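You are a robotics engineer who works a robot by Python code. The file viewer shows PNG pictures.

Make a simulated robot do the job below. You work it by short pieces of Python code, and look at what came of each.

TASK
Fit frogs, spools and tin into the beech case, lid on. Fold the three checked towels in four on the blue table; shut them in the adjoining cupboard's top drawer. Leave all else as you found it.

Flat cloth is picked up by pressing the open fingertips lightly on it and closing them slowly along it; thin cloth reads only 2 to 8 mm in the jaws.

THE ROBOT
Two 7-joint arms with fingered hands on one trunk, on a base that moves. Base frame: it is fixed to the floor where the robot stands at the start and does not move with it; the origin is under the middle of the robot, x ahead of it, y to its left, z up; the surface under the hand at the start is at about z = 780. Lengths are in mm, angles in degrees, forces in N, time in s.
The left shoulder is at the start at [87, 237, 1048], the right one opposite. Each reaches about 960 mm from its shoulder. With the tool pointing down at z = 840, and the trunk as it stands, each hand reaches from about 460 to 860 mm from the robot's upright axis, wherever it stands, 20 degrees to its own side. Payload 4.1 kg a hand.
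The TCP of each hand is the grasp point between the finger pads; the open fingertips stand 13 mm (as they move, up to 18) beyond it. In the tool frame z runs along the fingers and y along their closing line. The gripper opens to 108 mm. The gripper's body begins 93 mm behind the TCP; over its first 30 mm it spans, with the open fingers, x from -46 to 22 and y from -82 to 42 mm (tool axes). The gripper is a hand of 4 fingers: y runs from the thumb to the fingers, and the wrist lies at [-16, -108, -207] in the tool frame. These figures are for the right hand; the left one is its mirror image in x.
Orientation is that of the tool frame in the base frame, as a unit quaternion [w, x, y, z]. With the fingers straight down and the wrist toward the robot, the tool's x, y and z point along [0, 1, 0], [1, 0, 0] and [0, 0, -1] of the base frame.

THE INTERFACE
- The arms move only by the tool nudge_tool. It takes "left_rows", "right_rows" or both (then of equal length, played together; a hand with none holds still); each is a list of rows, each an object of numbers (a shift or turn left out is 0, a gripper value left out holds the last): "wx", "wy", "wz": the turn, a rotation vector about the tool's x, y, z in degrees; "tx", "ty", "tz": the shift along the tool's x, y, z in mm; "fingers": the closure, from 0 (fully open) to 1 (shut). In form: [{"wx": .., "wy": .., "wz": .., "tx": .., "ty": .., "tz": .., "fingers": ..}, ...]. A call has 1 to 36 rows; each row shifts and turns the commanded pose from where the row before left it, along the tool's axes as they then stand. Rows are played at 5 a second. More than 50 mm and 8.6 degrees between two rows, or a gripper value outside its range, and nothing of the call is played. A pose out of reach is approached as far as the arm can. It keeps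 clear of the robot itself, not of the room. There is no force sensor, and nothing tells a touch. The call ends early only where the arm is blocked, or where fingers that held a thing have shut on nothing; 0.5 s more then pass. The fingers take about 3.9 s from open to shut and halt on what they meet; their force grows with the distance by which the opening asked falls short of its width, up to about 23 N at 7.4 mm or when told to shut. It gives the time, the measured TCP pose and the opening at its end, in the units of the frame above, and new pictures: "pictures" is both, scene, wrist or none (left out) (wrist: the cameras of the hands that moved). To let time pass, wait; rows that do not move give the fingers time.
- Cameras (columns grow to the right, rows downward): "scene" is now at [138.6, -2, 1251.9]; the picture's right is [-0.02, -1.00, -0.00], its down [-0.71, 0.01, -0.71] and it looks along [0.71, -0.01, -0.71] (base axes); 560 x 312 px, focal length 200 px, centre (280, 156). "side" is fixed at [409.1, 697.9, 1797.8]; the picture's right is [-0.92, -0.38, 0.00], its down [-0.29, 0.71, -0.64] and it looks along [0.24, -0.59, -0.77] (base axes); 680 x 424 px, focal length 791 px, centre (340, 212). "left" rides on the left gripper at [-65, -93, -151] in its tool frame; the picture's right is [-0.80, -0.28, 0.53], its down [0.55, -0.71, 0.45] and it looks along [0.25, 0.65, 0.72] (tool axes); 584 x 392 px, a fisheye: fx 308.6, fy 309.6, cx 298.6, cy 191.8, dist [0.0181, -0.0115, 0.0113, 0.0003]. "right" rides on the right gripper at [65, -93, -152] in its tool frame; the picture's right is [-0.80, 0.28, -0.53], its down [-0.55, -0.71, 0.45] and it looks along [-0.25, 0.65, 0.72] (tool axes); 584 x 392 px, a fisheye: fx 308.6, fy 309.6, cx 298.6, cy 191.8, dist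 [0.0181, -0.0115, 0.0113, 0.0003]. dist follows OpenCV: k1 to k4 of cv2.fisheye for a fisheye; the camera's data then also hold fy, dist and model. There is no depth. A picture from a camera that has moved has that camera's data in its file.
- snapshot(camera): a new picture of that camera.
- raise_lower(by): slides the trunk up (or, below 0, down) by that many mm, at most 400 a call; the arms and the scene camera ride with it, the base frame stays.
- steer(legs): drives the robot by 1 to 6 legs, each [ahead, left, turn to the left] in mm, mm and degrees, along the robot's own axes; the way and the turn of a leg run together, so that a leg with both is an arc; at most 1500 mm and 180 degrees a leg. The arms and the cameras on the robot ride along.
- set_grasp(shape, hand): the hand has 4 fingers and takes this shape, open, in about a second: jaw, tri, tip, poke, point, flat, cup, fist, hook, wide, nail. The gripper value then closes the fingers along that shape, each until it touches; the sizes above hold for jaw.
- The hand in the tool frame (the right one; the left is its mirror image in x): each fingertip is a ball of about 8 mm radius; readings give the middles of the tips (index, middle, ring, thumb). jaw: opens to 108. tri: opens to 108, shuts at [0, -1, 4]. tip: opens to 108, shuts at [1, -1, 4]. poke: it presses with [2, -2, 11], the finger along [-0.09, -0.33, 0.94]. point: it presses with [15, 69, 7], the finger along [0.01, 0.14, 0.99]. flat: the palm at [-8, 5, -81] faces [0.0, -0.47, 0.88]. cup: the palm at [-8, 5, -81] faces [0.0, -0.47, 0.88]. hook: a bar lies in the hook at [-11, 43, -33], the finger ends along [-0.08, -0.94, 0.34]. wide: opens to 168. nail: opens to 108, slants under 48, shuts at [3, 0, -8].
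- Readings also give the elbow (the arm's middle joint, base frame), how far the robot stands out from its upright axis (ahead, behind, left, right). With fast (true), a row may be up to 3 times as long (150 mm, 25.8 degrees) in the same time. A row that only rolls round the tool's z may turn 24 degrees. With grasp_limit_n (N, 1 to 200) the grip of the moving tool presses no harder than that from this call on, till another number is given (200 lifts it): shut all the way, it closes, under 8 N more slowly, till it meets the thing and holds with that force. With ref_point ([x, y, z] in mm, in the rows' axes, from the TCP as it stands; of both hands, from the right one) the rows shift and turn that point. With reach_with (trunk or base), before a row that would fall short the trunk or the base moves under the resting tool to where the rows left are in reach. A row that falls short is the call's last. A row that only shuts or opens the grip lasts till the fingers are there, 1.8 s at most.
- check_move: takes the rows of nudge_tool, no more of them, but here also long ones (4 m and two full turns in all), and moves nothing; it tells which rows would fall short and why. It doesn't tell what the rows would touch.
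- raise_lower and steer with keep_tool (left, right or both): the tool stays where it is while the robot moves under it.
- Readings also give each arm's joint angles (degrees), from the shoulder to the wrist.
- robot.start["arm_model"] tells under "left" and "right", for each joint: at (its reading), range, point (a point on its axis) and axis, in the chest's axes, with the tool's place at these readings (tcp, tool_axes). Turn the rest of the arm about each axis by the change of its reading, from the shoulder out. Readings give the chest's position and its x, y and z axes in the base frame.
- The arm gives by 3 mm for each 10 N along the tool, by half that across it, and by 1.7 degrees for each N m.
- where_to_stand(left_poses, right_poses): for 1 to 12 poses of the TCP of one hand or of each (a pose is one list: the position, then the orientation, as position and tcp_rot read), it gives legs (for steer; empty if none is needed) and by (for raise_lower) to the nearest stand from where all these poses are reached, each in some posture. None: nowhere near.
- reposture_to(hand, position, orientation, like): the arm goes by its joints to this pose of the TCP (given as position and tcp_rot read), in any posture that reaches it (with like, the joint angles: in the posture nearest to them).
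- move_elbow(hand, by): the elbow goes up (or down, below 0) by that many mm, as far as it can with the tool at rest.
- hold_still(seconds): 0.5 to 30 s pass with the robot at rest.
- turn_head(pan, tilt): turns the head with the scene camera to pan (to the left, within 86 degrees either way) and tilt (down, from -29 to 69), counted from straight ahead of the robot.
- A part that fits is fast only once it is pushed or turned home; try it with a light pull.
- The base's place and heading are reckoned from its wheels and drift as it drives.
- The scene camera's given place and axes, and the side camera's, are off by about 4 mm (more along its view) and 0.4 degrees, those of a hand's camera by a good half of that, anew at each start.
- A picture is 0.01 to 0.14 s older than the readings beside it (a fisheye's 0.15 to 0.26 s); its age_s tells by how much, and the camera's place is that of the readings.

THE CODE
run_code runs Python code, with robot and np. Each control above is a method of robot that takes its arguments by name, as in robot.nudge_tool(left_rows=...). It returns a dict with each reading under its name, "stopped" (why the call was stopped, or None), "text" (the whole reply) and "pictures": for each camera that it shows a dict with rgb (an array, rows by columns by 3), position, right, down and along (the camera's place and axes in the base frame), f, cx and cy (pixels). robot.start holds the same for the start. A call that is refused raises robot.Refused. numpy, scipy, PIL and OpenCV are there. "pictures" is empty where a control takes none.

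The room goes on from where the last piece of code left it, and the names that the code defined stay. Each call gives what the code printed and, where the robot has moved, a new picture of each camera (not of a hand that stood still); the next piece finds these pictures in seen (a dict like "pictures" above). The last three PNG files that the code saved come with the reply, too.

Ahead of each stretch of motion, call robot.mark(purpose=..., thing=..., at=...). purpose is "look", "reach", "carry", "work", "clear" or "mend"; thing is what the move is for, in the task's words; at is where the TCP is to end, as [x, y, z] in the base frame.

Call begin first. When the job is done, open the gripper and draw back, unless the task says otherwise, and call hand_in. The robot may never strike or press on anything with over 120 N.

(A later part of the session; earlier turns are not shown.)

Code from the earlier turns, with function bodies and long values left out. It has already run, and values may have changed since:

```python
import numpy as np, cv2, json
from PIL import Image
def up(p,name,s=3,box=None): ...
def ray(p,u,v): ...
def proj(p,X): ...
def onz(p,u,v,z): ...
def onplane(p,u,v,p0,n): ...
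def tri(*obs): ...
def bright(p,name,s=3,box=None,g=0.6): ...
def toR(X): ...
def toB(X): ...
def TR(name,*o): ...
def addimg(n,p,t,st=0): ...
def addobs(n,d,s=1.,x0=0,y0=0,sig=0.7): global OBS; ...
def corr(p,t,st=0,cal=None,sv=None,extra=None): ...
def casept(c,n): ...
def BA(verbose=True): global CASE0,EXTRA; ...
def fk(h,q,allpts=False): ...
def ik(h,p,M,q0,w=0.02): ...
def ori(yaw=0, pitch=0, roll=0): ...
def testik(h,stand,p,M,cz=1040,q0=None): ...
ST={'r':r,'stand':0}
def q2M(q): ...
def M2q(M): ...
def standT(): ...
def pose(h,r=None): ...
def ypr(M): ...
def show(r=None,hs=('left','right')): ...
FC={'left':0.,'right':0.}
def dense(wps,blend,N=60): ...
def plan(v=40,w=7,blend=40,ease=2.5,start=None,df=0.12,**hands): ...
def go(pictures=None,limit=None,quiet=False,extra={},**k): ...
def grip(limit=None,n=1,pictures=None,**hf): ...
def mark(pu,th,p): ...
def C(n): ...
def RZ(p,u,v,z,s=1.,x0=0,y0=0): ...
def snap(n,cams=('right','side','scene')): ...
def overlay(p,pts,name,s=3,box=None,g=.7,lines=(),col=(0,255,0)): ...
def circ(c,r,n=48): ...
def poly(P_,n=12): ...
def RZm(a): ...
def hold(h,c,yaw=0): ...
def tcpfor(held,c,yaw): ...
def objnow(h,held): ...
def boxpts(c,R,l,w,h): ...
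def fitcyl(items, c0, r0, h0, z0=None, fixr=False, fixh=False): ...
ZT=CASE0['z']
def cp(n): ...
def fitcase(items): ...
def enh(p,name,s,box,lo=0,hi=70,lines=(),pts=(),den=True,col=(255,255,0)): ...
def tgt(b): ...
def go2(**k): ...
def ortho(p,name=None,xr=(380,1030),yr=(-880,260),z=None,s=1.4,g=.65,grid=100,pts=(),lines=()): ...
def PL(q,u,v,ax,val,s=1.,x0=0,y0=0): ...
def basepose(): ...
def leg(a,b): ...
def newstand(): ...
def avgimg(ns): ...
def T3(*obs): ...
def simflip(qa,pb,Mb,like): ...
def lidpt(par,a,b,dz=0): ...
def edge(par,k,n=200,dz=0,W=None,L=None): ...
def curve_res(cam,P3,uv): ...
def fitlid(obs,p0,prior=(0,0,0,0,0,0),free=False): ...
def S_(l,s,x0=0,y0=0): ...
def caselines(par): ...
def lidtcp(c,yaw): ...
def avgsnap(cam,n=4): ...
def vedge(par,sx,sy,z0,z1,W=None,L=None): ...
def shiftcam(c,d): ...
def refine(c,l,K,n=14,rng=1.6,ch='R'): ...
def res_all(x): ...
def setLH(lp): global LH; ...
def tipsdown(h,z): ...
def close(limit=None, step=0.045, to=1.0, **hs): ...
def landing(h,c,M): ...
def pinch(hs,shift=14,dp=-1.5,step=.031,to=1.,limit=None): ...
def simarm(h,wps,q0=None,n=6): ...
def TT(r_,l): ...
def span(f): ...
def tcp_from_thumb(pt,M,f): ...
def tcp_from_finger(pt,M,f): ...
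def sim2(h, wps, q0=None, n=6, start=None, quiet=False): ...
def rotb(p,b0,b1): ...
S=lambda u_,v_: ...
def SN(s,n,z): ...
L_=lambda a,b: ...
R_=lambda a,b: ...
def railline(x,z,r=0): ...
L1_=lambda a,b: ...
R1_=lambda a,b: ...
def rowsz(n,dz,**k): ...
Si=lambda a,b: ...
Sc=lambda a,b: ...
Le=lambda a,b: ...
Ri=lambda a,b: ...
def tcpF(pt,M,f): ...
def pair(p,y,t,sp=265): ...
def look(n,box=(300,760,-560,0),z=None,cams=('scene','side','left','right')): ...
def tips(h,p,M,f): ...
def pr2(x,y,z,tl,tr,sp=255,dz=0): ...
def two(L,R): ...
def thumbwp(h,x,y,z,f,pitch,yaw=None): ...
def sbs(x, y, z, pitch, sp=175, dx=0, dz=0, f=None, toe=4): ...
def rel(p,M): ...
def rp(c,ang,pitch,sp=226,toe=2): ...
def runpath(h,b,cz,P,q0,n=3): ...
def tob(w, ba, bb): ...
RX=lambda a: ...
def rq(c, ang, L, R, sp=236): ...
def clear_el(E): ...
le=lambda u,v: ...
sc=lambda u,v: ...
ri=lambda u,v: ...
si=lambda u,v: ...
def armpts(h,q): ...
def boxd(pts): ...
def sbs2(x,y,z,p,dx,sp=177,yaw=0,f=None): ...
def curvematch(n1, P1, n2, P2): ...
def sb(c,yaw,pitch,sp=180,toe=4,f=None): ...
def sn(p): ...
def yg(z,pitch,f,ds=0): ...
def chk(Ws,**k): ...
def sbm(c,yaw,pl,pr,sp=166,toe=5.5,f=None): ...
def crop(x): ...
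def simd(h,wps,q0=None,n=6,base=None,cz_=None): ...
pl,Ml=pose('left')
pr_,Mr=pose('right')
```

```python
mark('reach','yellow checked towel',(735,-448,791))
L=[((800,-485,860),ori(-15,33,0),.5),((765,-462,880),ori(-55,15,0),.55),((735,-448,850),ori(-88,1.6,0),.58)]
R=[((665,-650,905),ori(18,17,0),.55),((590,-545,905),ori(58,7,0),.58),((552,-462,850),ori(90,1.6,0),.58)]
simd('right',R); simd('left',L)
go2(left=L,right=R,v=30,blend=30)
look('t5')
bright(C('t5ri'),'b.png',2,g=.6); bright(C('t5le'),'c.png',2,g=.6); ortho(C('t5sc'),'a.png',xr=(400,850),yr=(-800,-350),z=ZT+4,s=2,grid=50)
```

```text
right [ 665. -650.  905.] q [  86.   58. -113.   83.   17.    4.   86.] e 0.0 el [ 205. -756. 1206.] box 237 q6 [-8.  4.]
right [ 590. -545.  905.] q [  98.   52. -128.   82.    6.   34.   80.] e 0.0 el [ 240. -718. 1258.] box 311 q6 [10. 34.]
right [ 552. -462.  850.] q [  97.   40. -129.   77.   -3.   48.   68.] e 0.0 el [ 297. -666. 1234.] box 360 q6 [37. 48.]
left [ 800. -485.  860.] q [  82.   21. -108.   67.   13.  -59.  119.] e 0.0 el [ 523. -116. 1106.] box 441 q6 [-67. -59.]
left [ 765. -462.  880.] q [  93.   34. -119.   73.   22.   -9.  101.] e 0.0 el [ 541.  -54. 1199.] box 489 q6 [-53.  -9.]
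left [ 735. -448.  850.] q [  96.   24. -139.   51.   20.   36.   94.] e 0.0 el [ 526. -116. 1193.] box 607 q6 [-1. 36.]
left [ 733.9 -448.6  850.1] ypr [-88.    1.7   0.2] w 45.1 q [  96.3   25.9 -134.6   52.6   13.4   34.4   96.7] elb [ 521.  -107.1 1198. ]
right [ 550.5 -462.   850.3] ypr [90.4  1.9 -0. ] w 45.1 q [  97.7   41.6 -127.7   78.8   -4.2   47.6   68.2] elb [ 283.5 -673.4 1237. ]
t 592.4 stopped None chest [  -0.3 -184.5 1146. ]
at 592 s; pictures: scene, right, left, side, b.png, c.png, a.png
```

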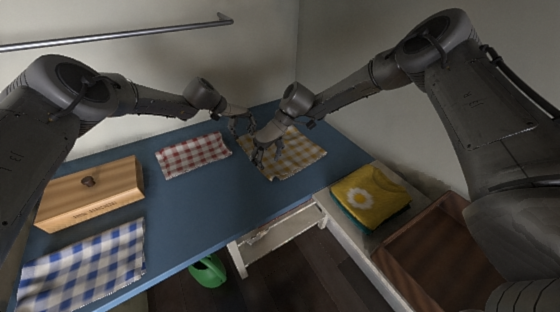

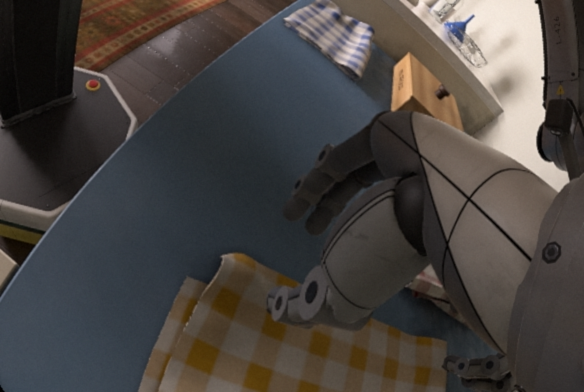

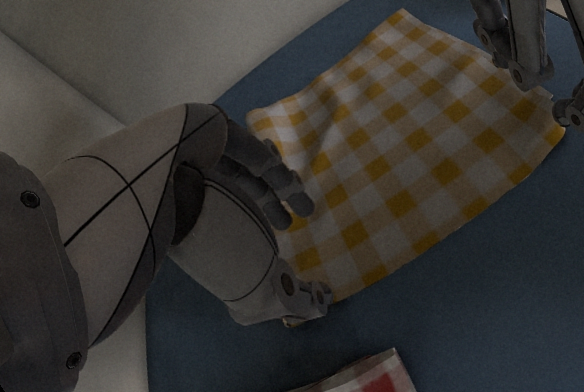

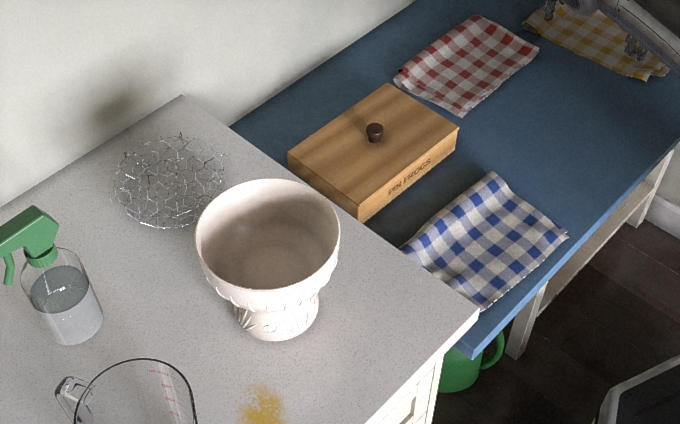

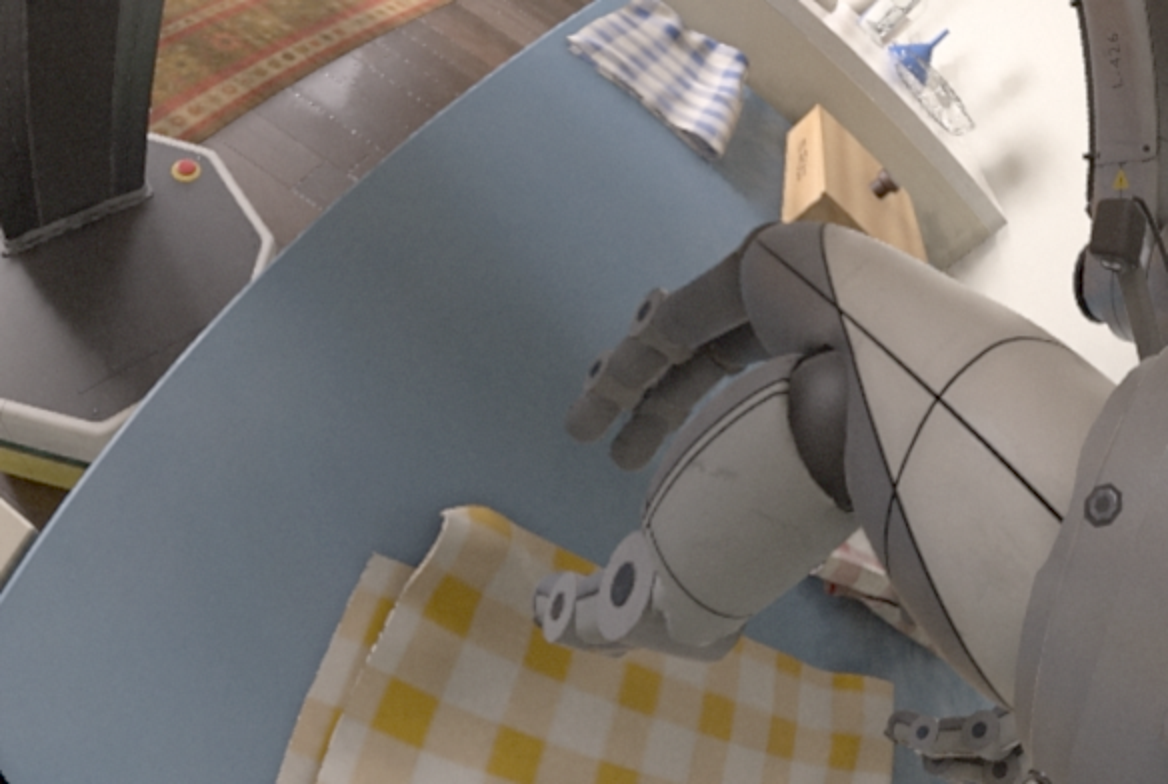

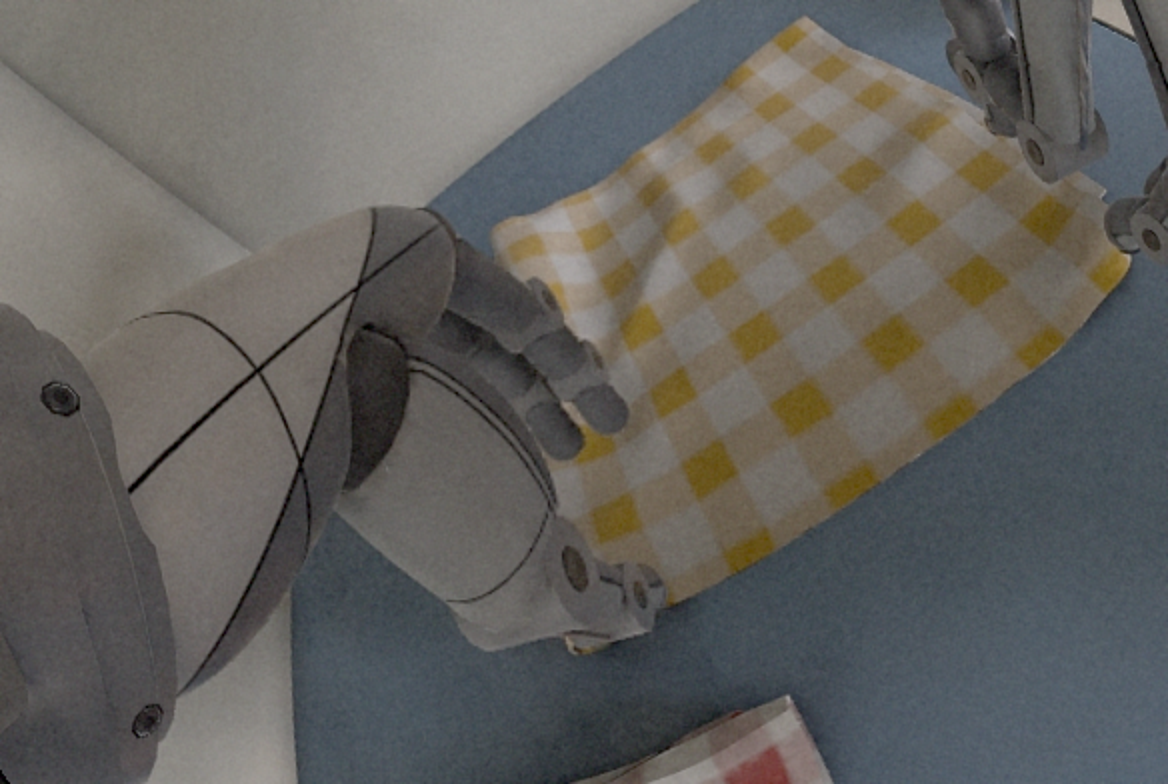

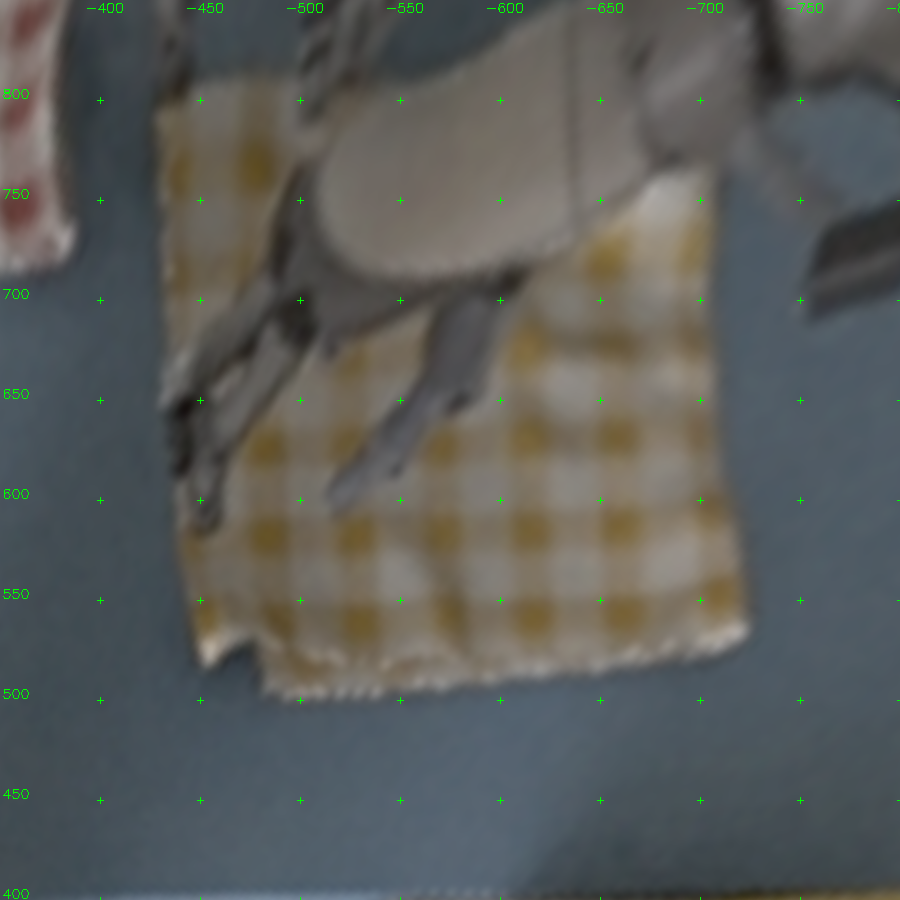

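```python
def tipsxy(h,p,M,f): return tips(h,np.array(p,float),M,f)
pts=list(tipsxy('left',(735,-448,791),ori(-88,1.6,0),.58))+list(tipsxy('right',(552,-462,791),ori(90,1.6,0),.58))
print(np.round(pts))
for n,f_ in(('t5le','a.png'),('t5ri','b.png'),('t5si','c.png')):
    ortho(C(n),f_,xr=(480,820),yr=(-560,-390),z=ZT+3,s=3.4,grid=20,pts=pts)
im=np.hstack([np.array(Image.open(x)) for x in('a.png','b.png','c.png')]); Image.fromarray(im).save('d.png')
import os
for x in('a.png','b.png','c.png'): os.remove(x)
```

```text
[[ 727. -479.  788.]
 [ 746. -478.  788.]
 [ 764. -478.  792.]
 [ 736. -417.  788.]
 [ 543. -431.  788.]
 [ 562. -431.  788.]
 [ 580. -431.  792.]
 [ 554. -493.  788.]]
at 592 s; pictures: d.png
```

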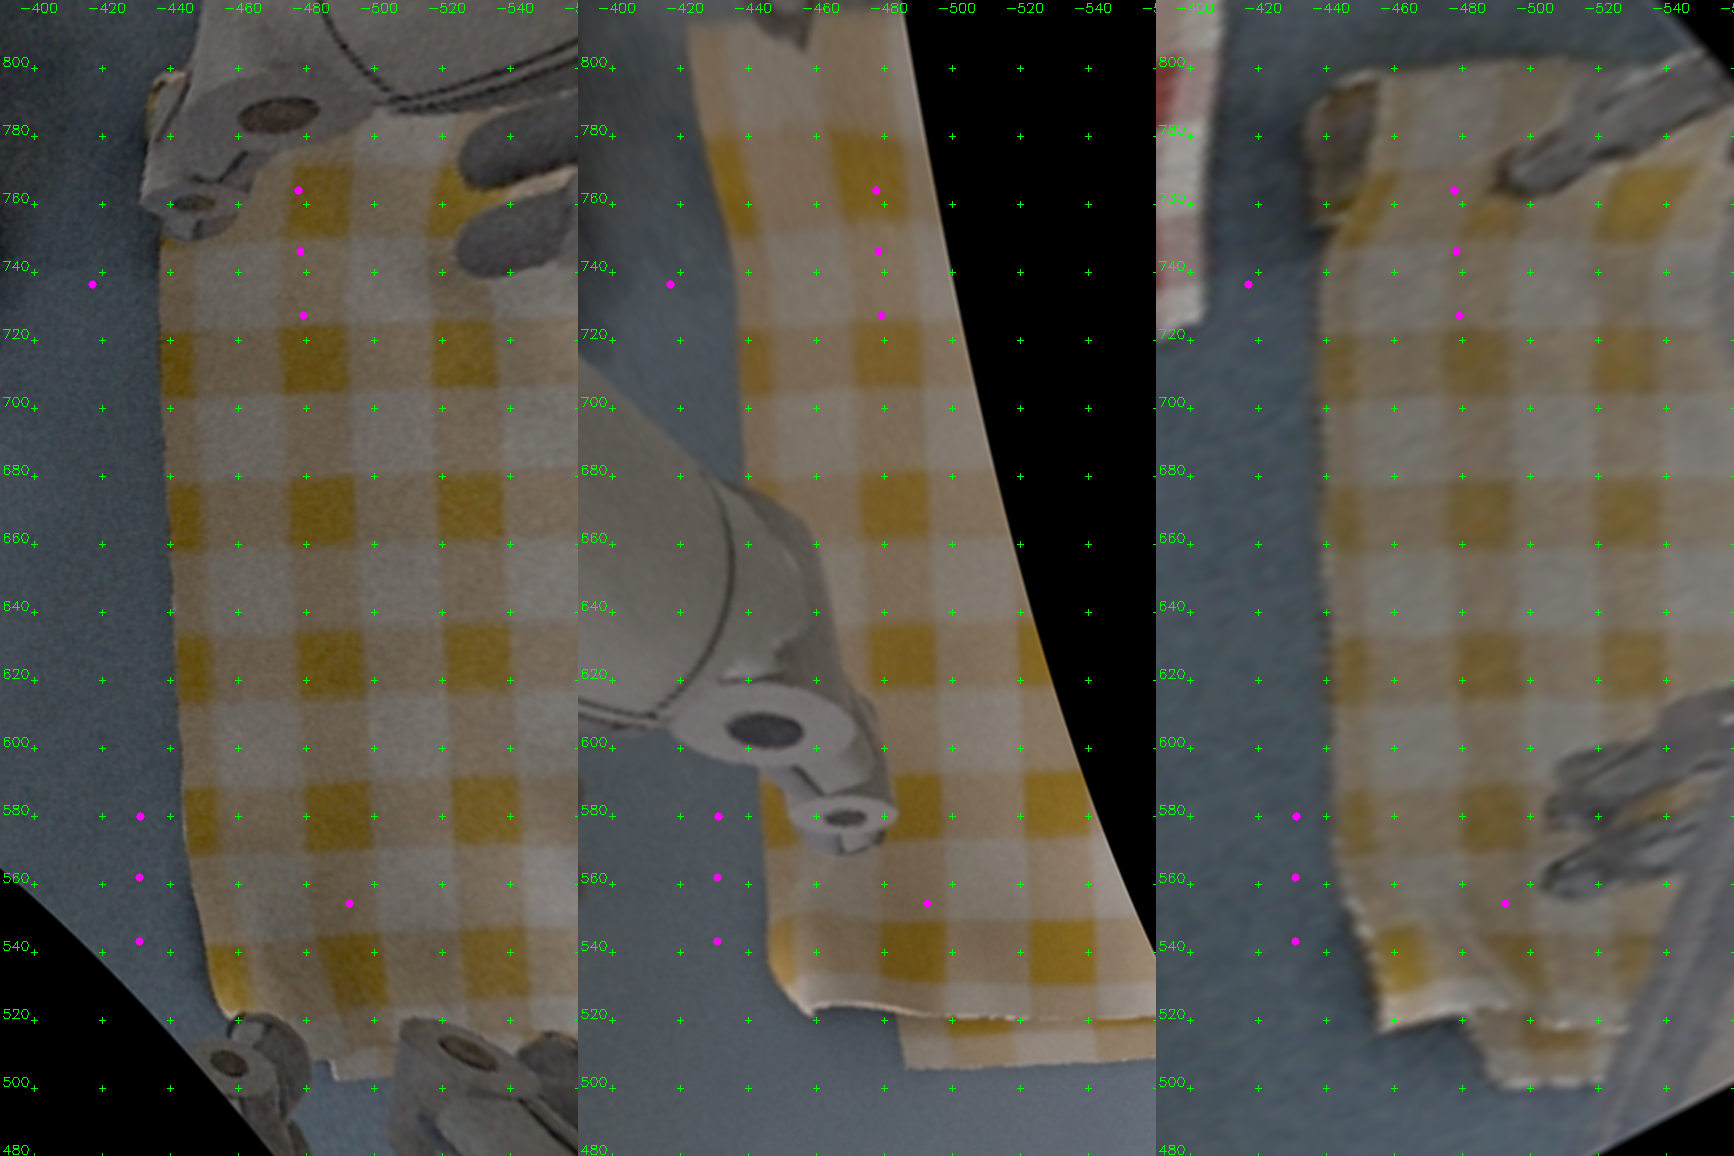

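```python
ML=ori(-88,1.6,0); MR=ori(92,1.6,0)
go2(left=[((733,-452.5,812),ML,.58),((733,-452.5,791),ML,.58)],right=[((556,-461.5,812),MR,.58),((556,-461.5,791),MR,.58)],v=[16,7],blend=6)
mark('work','yellow checked towel',(733,-452,791))
r=pinch(['left','right'],shift=2,dp=+1.7,step=.035,limit=200)
r=robot.hold_still(seconds=.5); ST['r']=r; show()
look('t6')
bright(C('t6ri'),'b.png',2,g=.6); bright(C('t6le'),'c.png',2,g=.6); bright(C('t6si'),'a.png',7,(515,0,680,100))
```

```text
left [ 733.  -452.   793.9] ypr [-88.    1.7   0.2] w 45.4 q [  86.8   23.  -126.    42.5    1.7   35.9  100.1] elb [ 519.8 -109.7 1132. ]
right [ 556.4 -461.3  794.4] ypr [91.6  1.1 -0.1] w 45.4 q [  92.    37.1 -127.7   72.6   -4.2   47.3   64.8] elb [ 299.6 -662.1 1194. ]
t 594.4 stopped None chest [  -1.7 -183.7 1147. ]
left w 10.9 [[-9.2, 10.1, 3.6], [9.6, 13.9, 3.2], [27.6, 8.4, 0.0], [-2.7, 2.2, -2.4]] [ 732.4 -450.3  792.6] [-88.3   3.2  -0.2] None 597.3
right w 8.0 [[8.8, 11.2, 4.1], [-10.7, 11.5, 2.5], [-27.5, -4.7, -70.0], [2.8, -3.7, 0.0]] [ 555.8 -463.5  792.8] [91.7  3.4  0.1] None 597.3
left [ 731.9 -450.5  793.2] ypr [-88.3   3.2  -0.2] w 7.0 q [  86.    24.1 -124.2   43.8    1.9   35.2   98.4] elb [ 522.1 -101.4 1129. ]
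right [ 555.6 -463.6  793. ] ypr [91.7  3.4  0.1] w 7.7 q [  90.5   37.7 -126.6   71.6   -3.3   49.    63.2] elb [ 296.3 -667.6 1185. ]
t 597.8 stopped None chest [  -1.6 -183.9 1146.8]
at 598 s; pictures: scene, right, left, side, b.png, c.png, a.png
```

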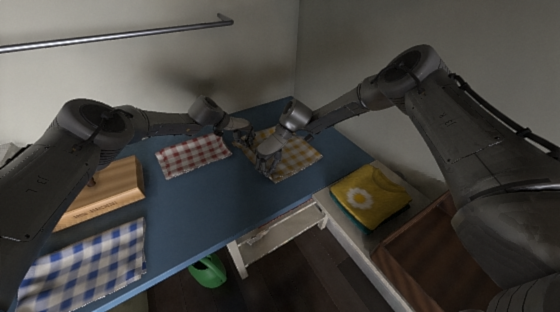

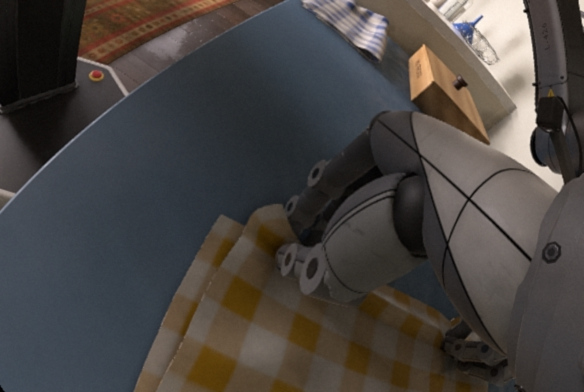

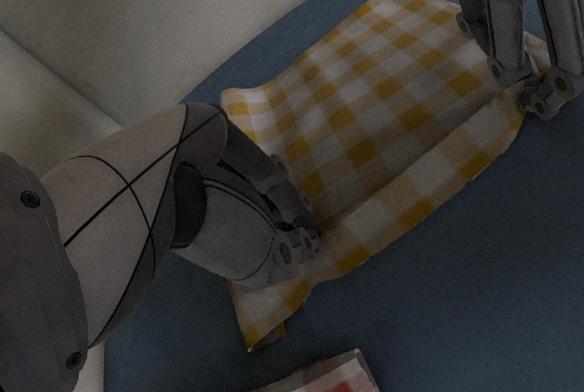

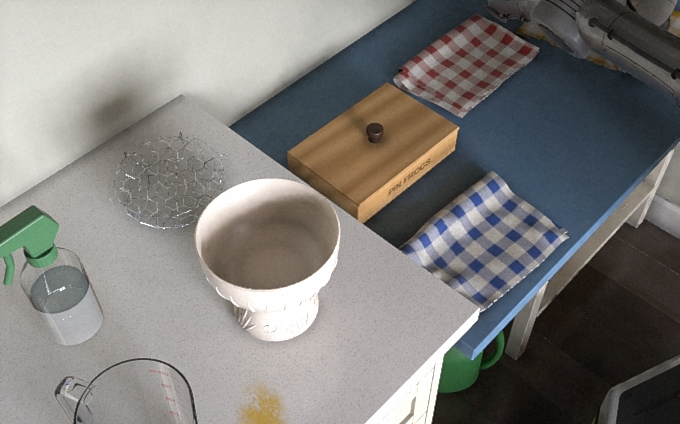

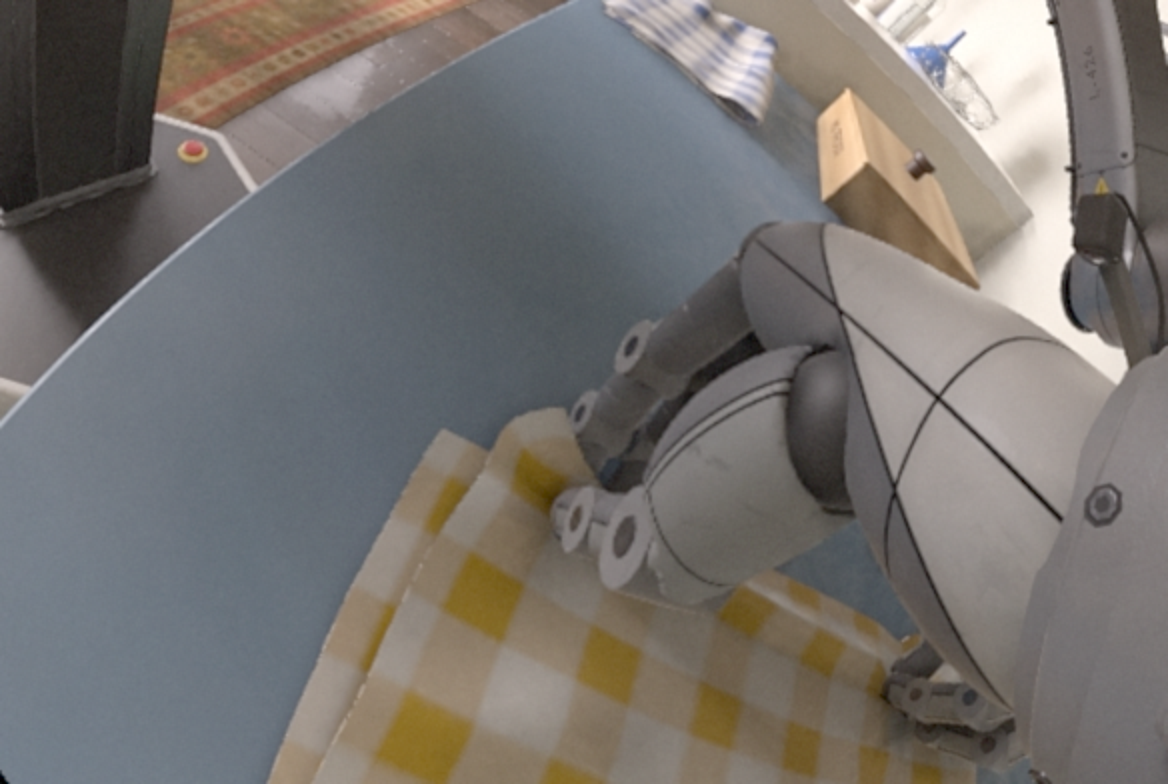

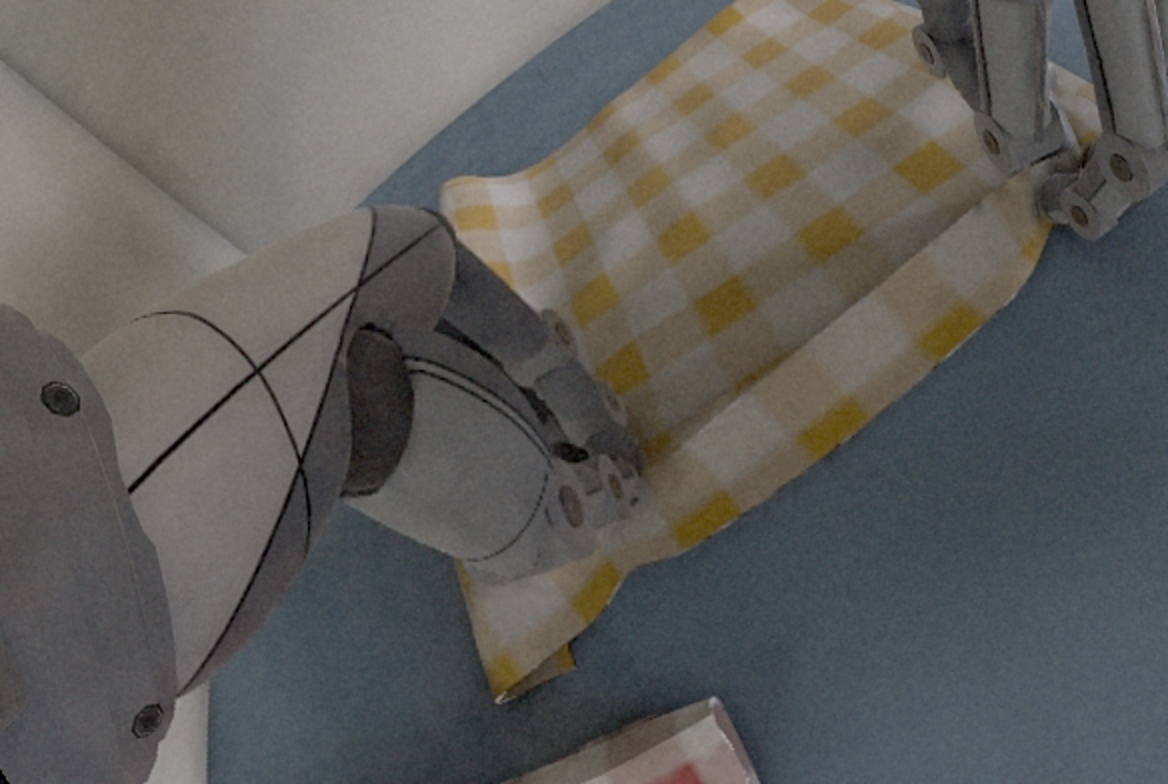

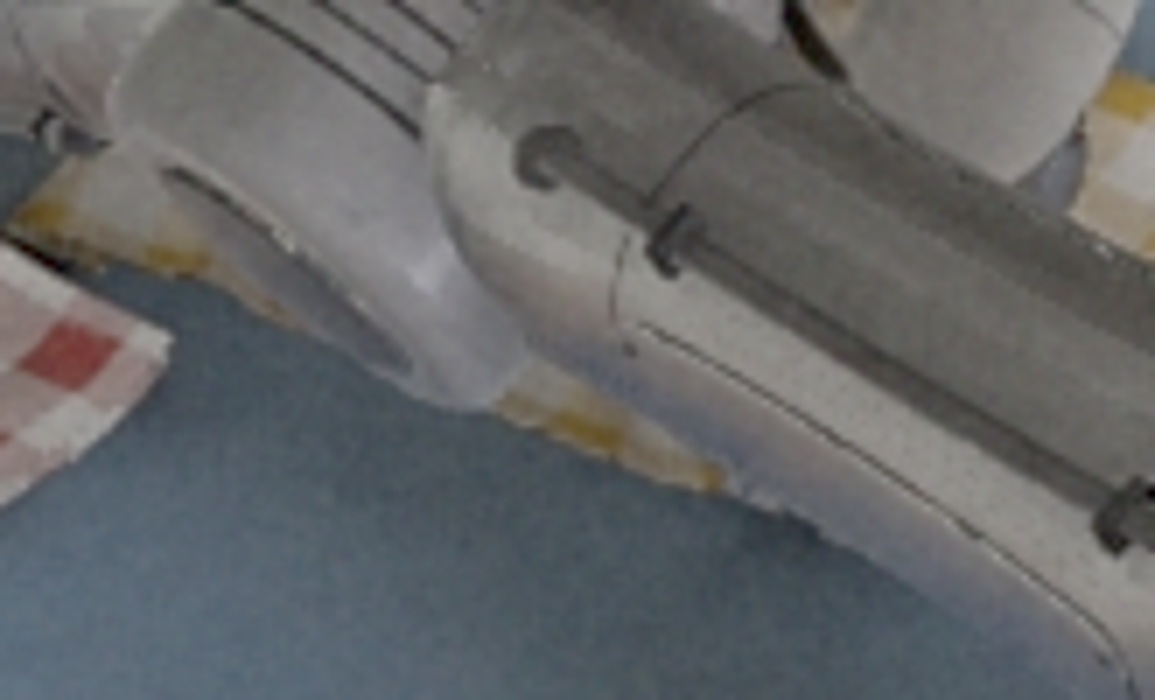

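```python
pl,Ml=pose('left'); pr_,Mr=pose('right')
mark('carry','yellow checked towel',(652,-120,1240))
go2(left=[(pl+[0,0,42],Ml)],right=[(pr_+[0,0,42],Mr)],v=12)
look('t7')
bright(C('t7ri'),'b.png',2,g=.6); bright(C('t7le'),'c.png',2,g=.6); bright(C('t7si'),'a.png',7,(515,0,680,100))
```

```text
STOPPED stopped in row 6 (left hand): the held thing left the tool; the commanded pose is now the measured one
left [ 733.5 -449.7  832.1] ypr [-88.1   3.4   0.1] w 0.0 q [  90.2   27.2 -124.1   48.9    0.5   34.6  101. ] elb [ 526.2  -92.4 1164. ]
right [ 556.3 -464.   832.7] ypr [91.7  3.2  0.2] w 7.0 q [  94.5   40.1 -126.4   74.7   -4.1   50.1   65.9] elb [ 289.5 -672.3 1215. ]
t 599.8 stopped stopped in row 6 (left hand): the held thing left the tool; the commanded pose is now the measured one chest [  -0.1 -184.5 1146.7]
at 600 s; pictures: scene, right, left, side, b.png, c.png, a.png
```

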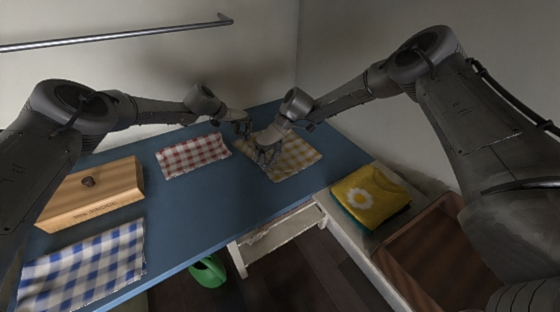

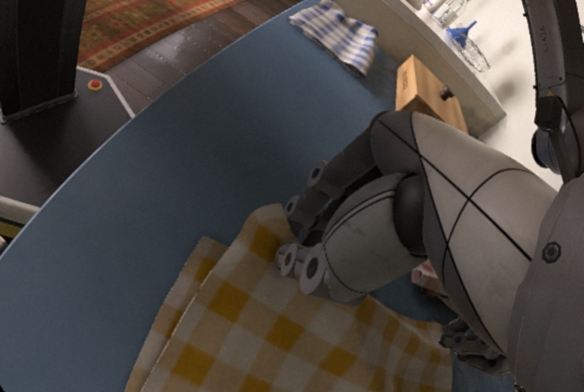

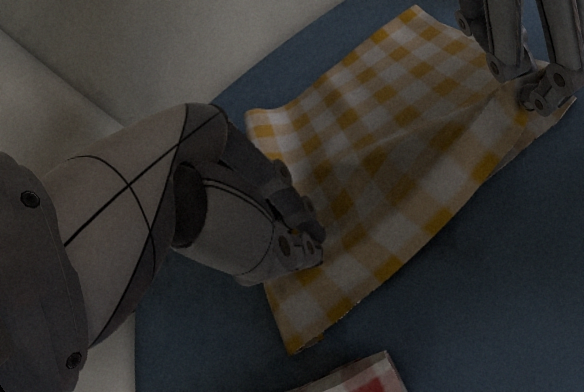

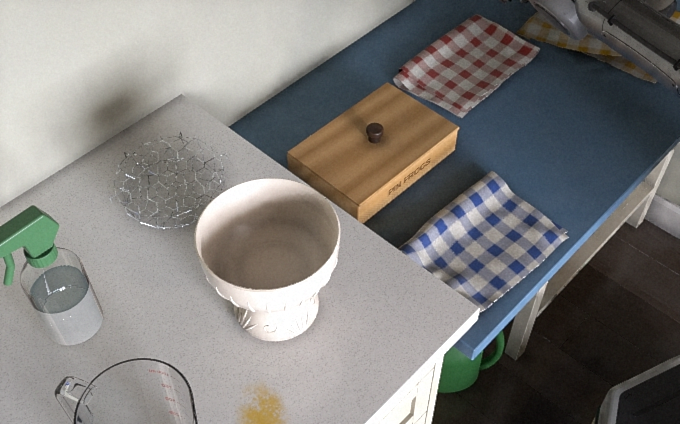

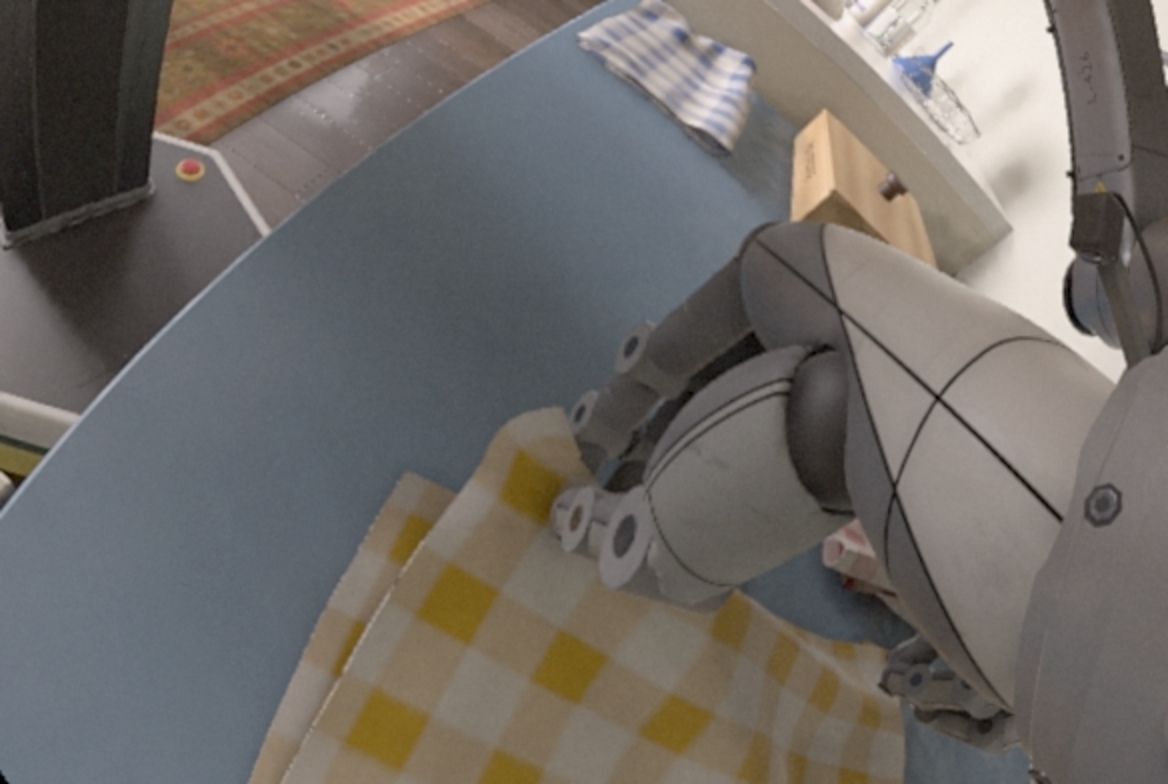

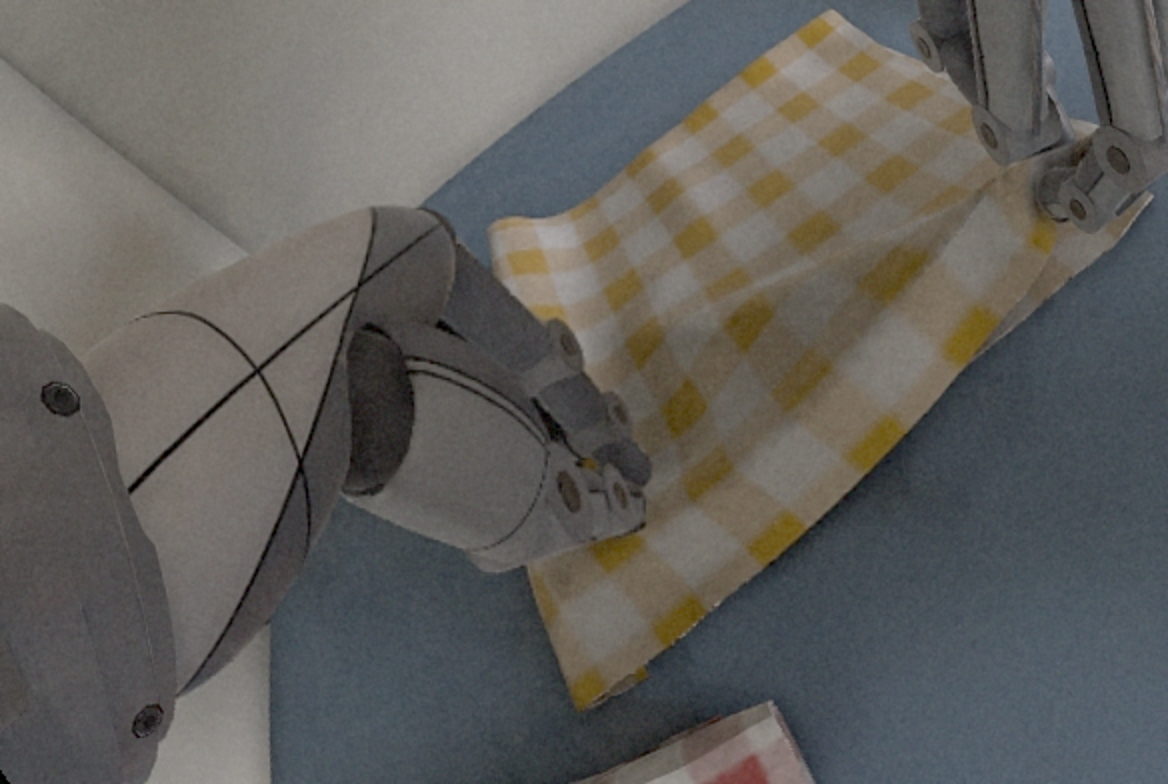

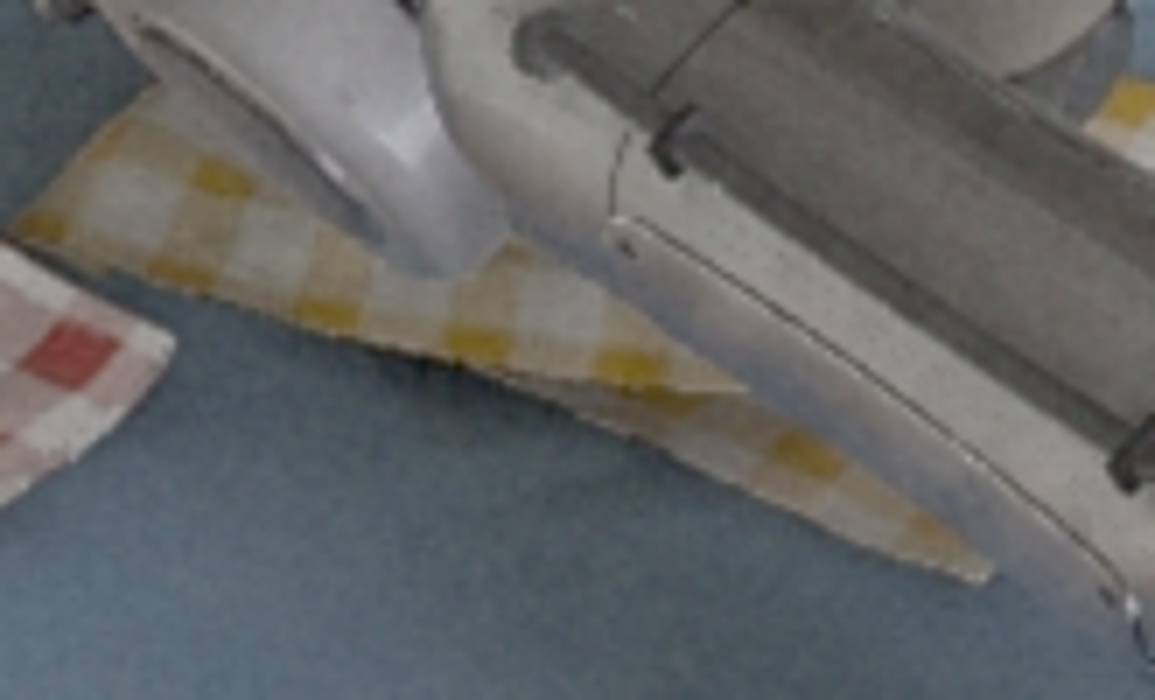

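```python
FC['left']=FC['right']=1.
pl,Ml=pose('left'); pr_,Mr=pose('right')
mark('mend','yellow checked towel',(450,-468,822))
go2(left=[((728,-448,850),ori(-88,1.6,0),.7),((705,-445,862),ori(-88,1.6,0),.55)],right=[((520,-466,826),Mr),((452,-468,822),Mr)],v=10,df=.08)
look('t8')
bright(C('t8ri'),'b.png',2,g=.6); bright(C('t8le'),'c.png',2,g=.6); bright(C('t8si'),'a.png',6,(515,0,680,130))
```

```text
left [ 704.1 -445.3  863.1] ypr [-88.    1.6  -0.1] w 46.7 q [  96.3   31.1 -125.5   60.5   -2.6   30.1  106.5] elb [ 526.4  -78.4 1211. ]
right [ 451.5 -467.3  822.6] ypr [91.7  3.2  0.2] w 7.0 q [  94.9   52.  -127.5   97.5  -11.4   37.    66.5] elb [ 233.4 -725.1 1236. ]
t 602.9 stopped None chest [  -0.6 -184.6 1146.7]
at 603 s; pictures: scene, right, left, side, b.png, c.png, a.png
```

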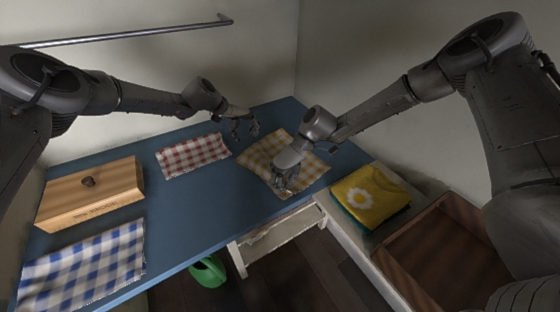

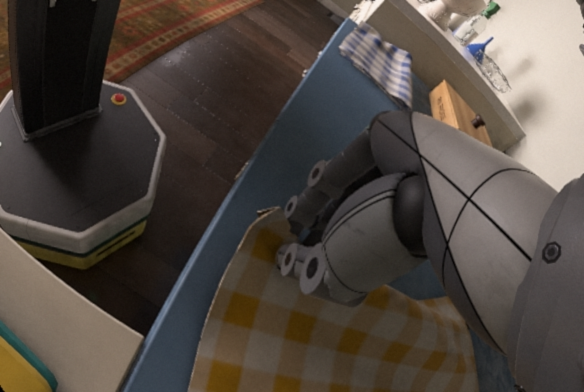

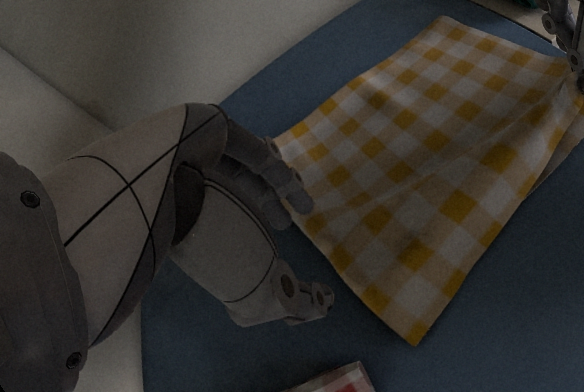

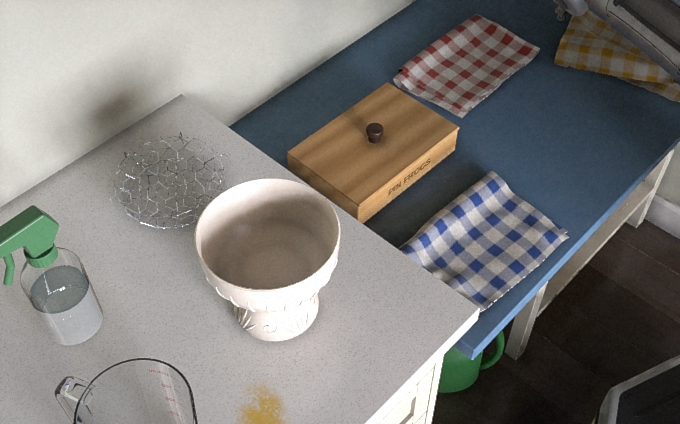

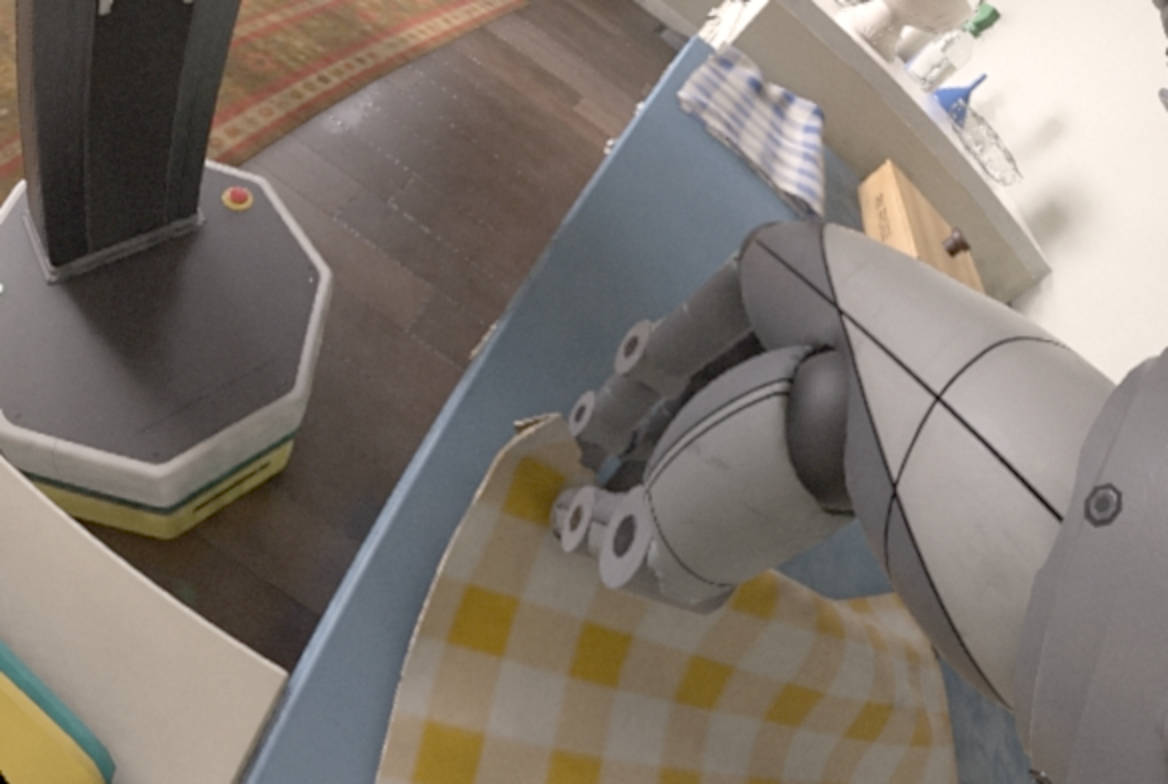

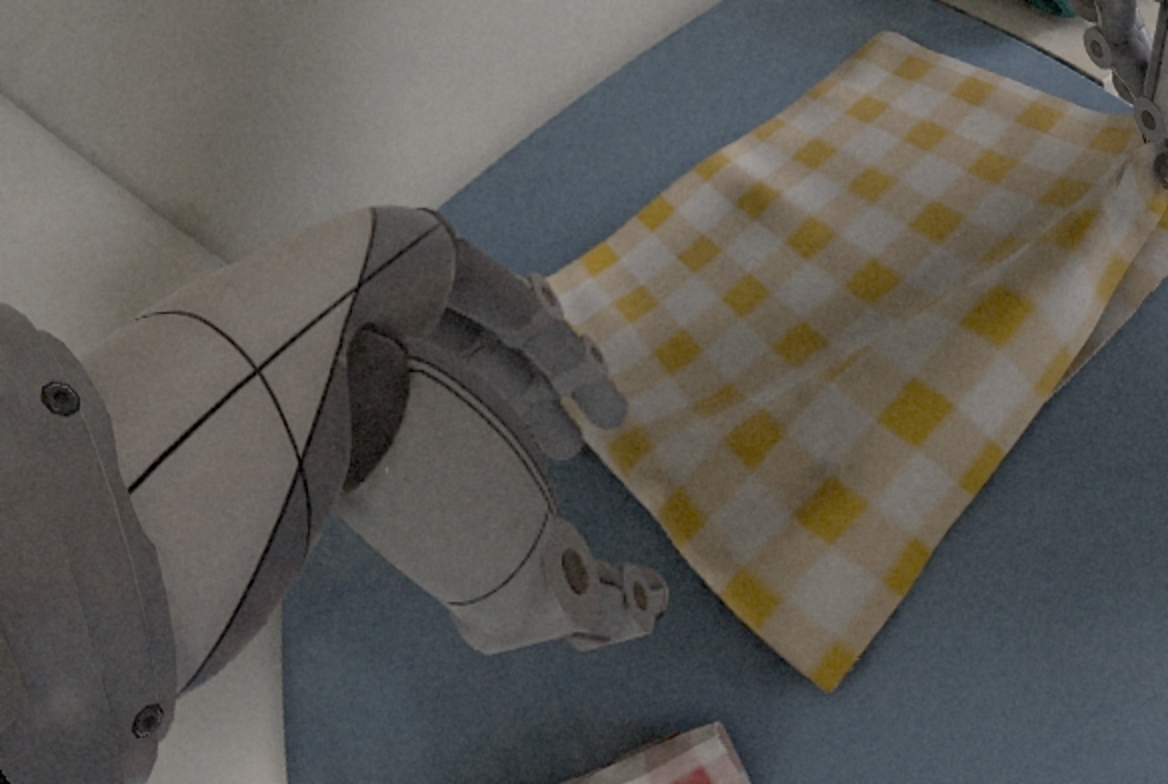

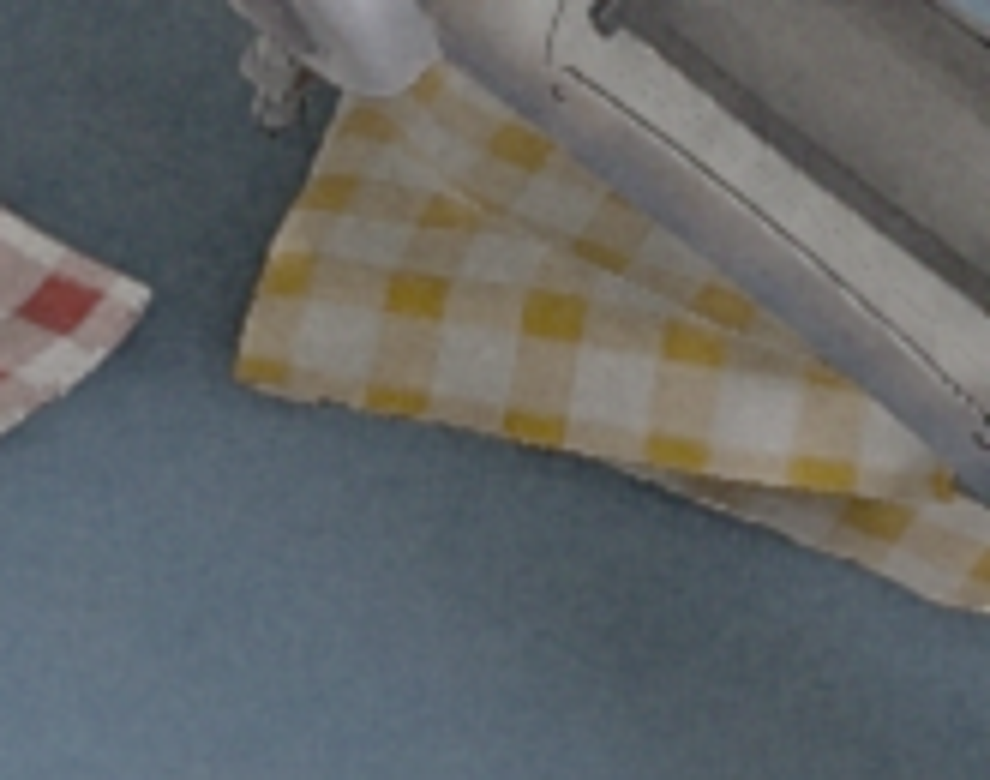

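```python
for n,f_ in(('t8le','a.png'),('t8si','c.png')):
    ortho(C(n),f_,xr=(480,740),yr=(-580,-380),z=ZT+3,s=4,grid=20)
im=np.hstack([np.array(Image.open(x)) for x in('a.png','c.png')]); Image.fromarray(im).save('d.png')
for x in('a.png','c.png'): os.remove(x)
for a,b in [((830,693),(237,378)),((908,567),(397,403)),((982,470),(535,428)),((828,510),(417,294)),((915,412),(553,316)),((750,598),(287,273))]:
    print(T3(('t8le',*a,2,0,0),('t8si',*b,6,515,0)))
```

```text
(array([ 676.8, -379.5,  789.6]), [0.6, 0.6])
(array([ 633.3, -408. ,  786. ]), [0.7, 0.7])
(array([ 592.3, -423.9,  788.8]), [0.8, 0.8])
(array([ 648.4, -435.3,  806.5]), [0.8, 0.8])
(array([ 605.6, -446.1,  814.2]), [0.2, 0.2])
(array([ 687.7, -421.3,  802.4]), [0.5, 0.5])
at 603 s; pictures: d.png
```

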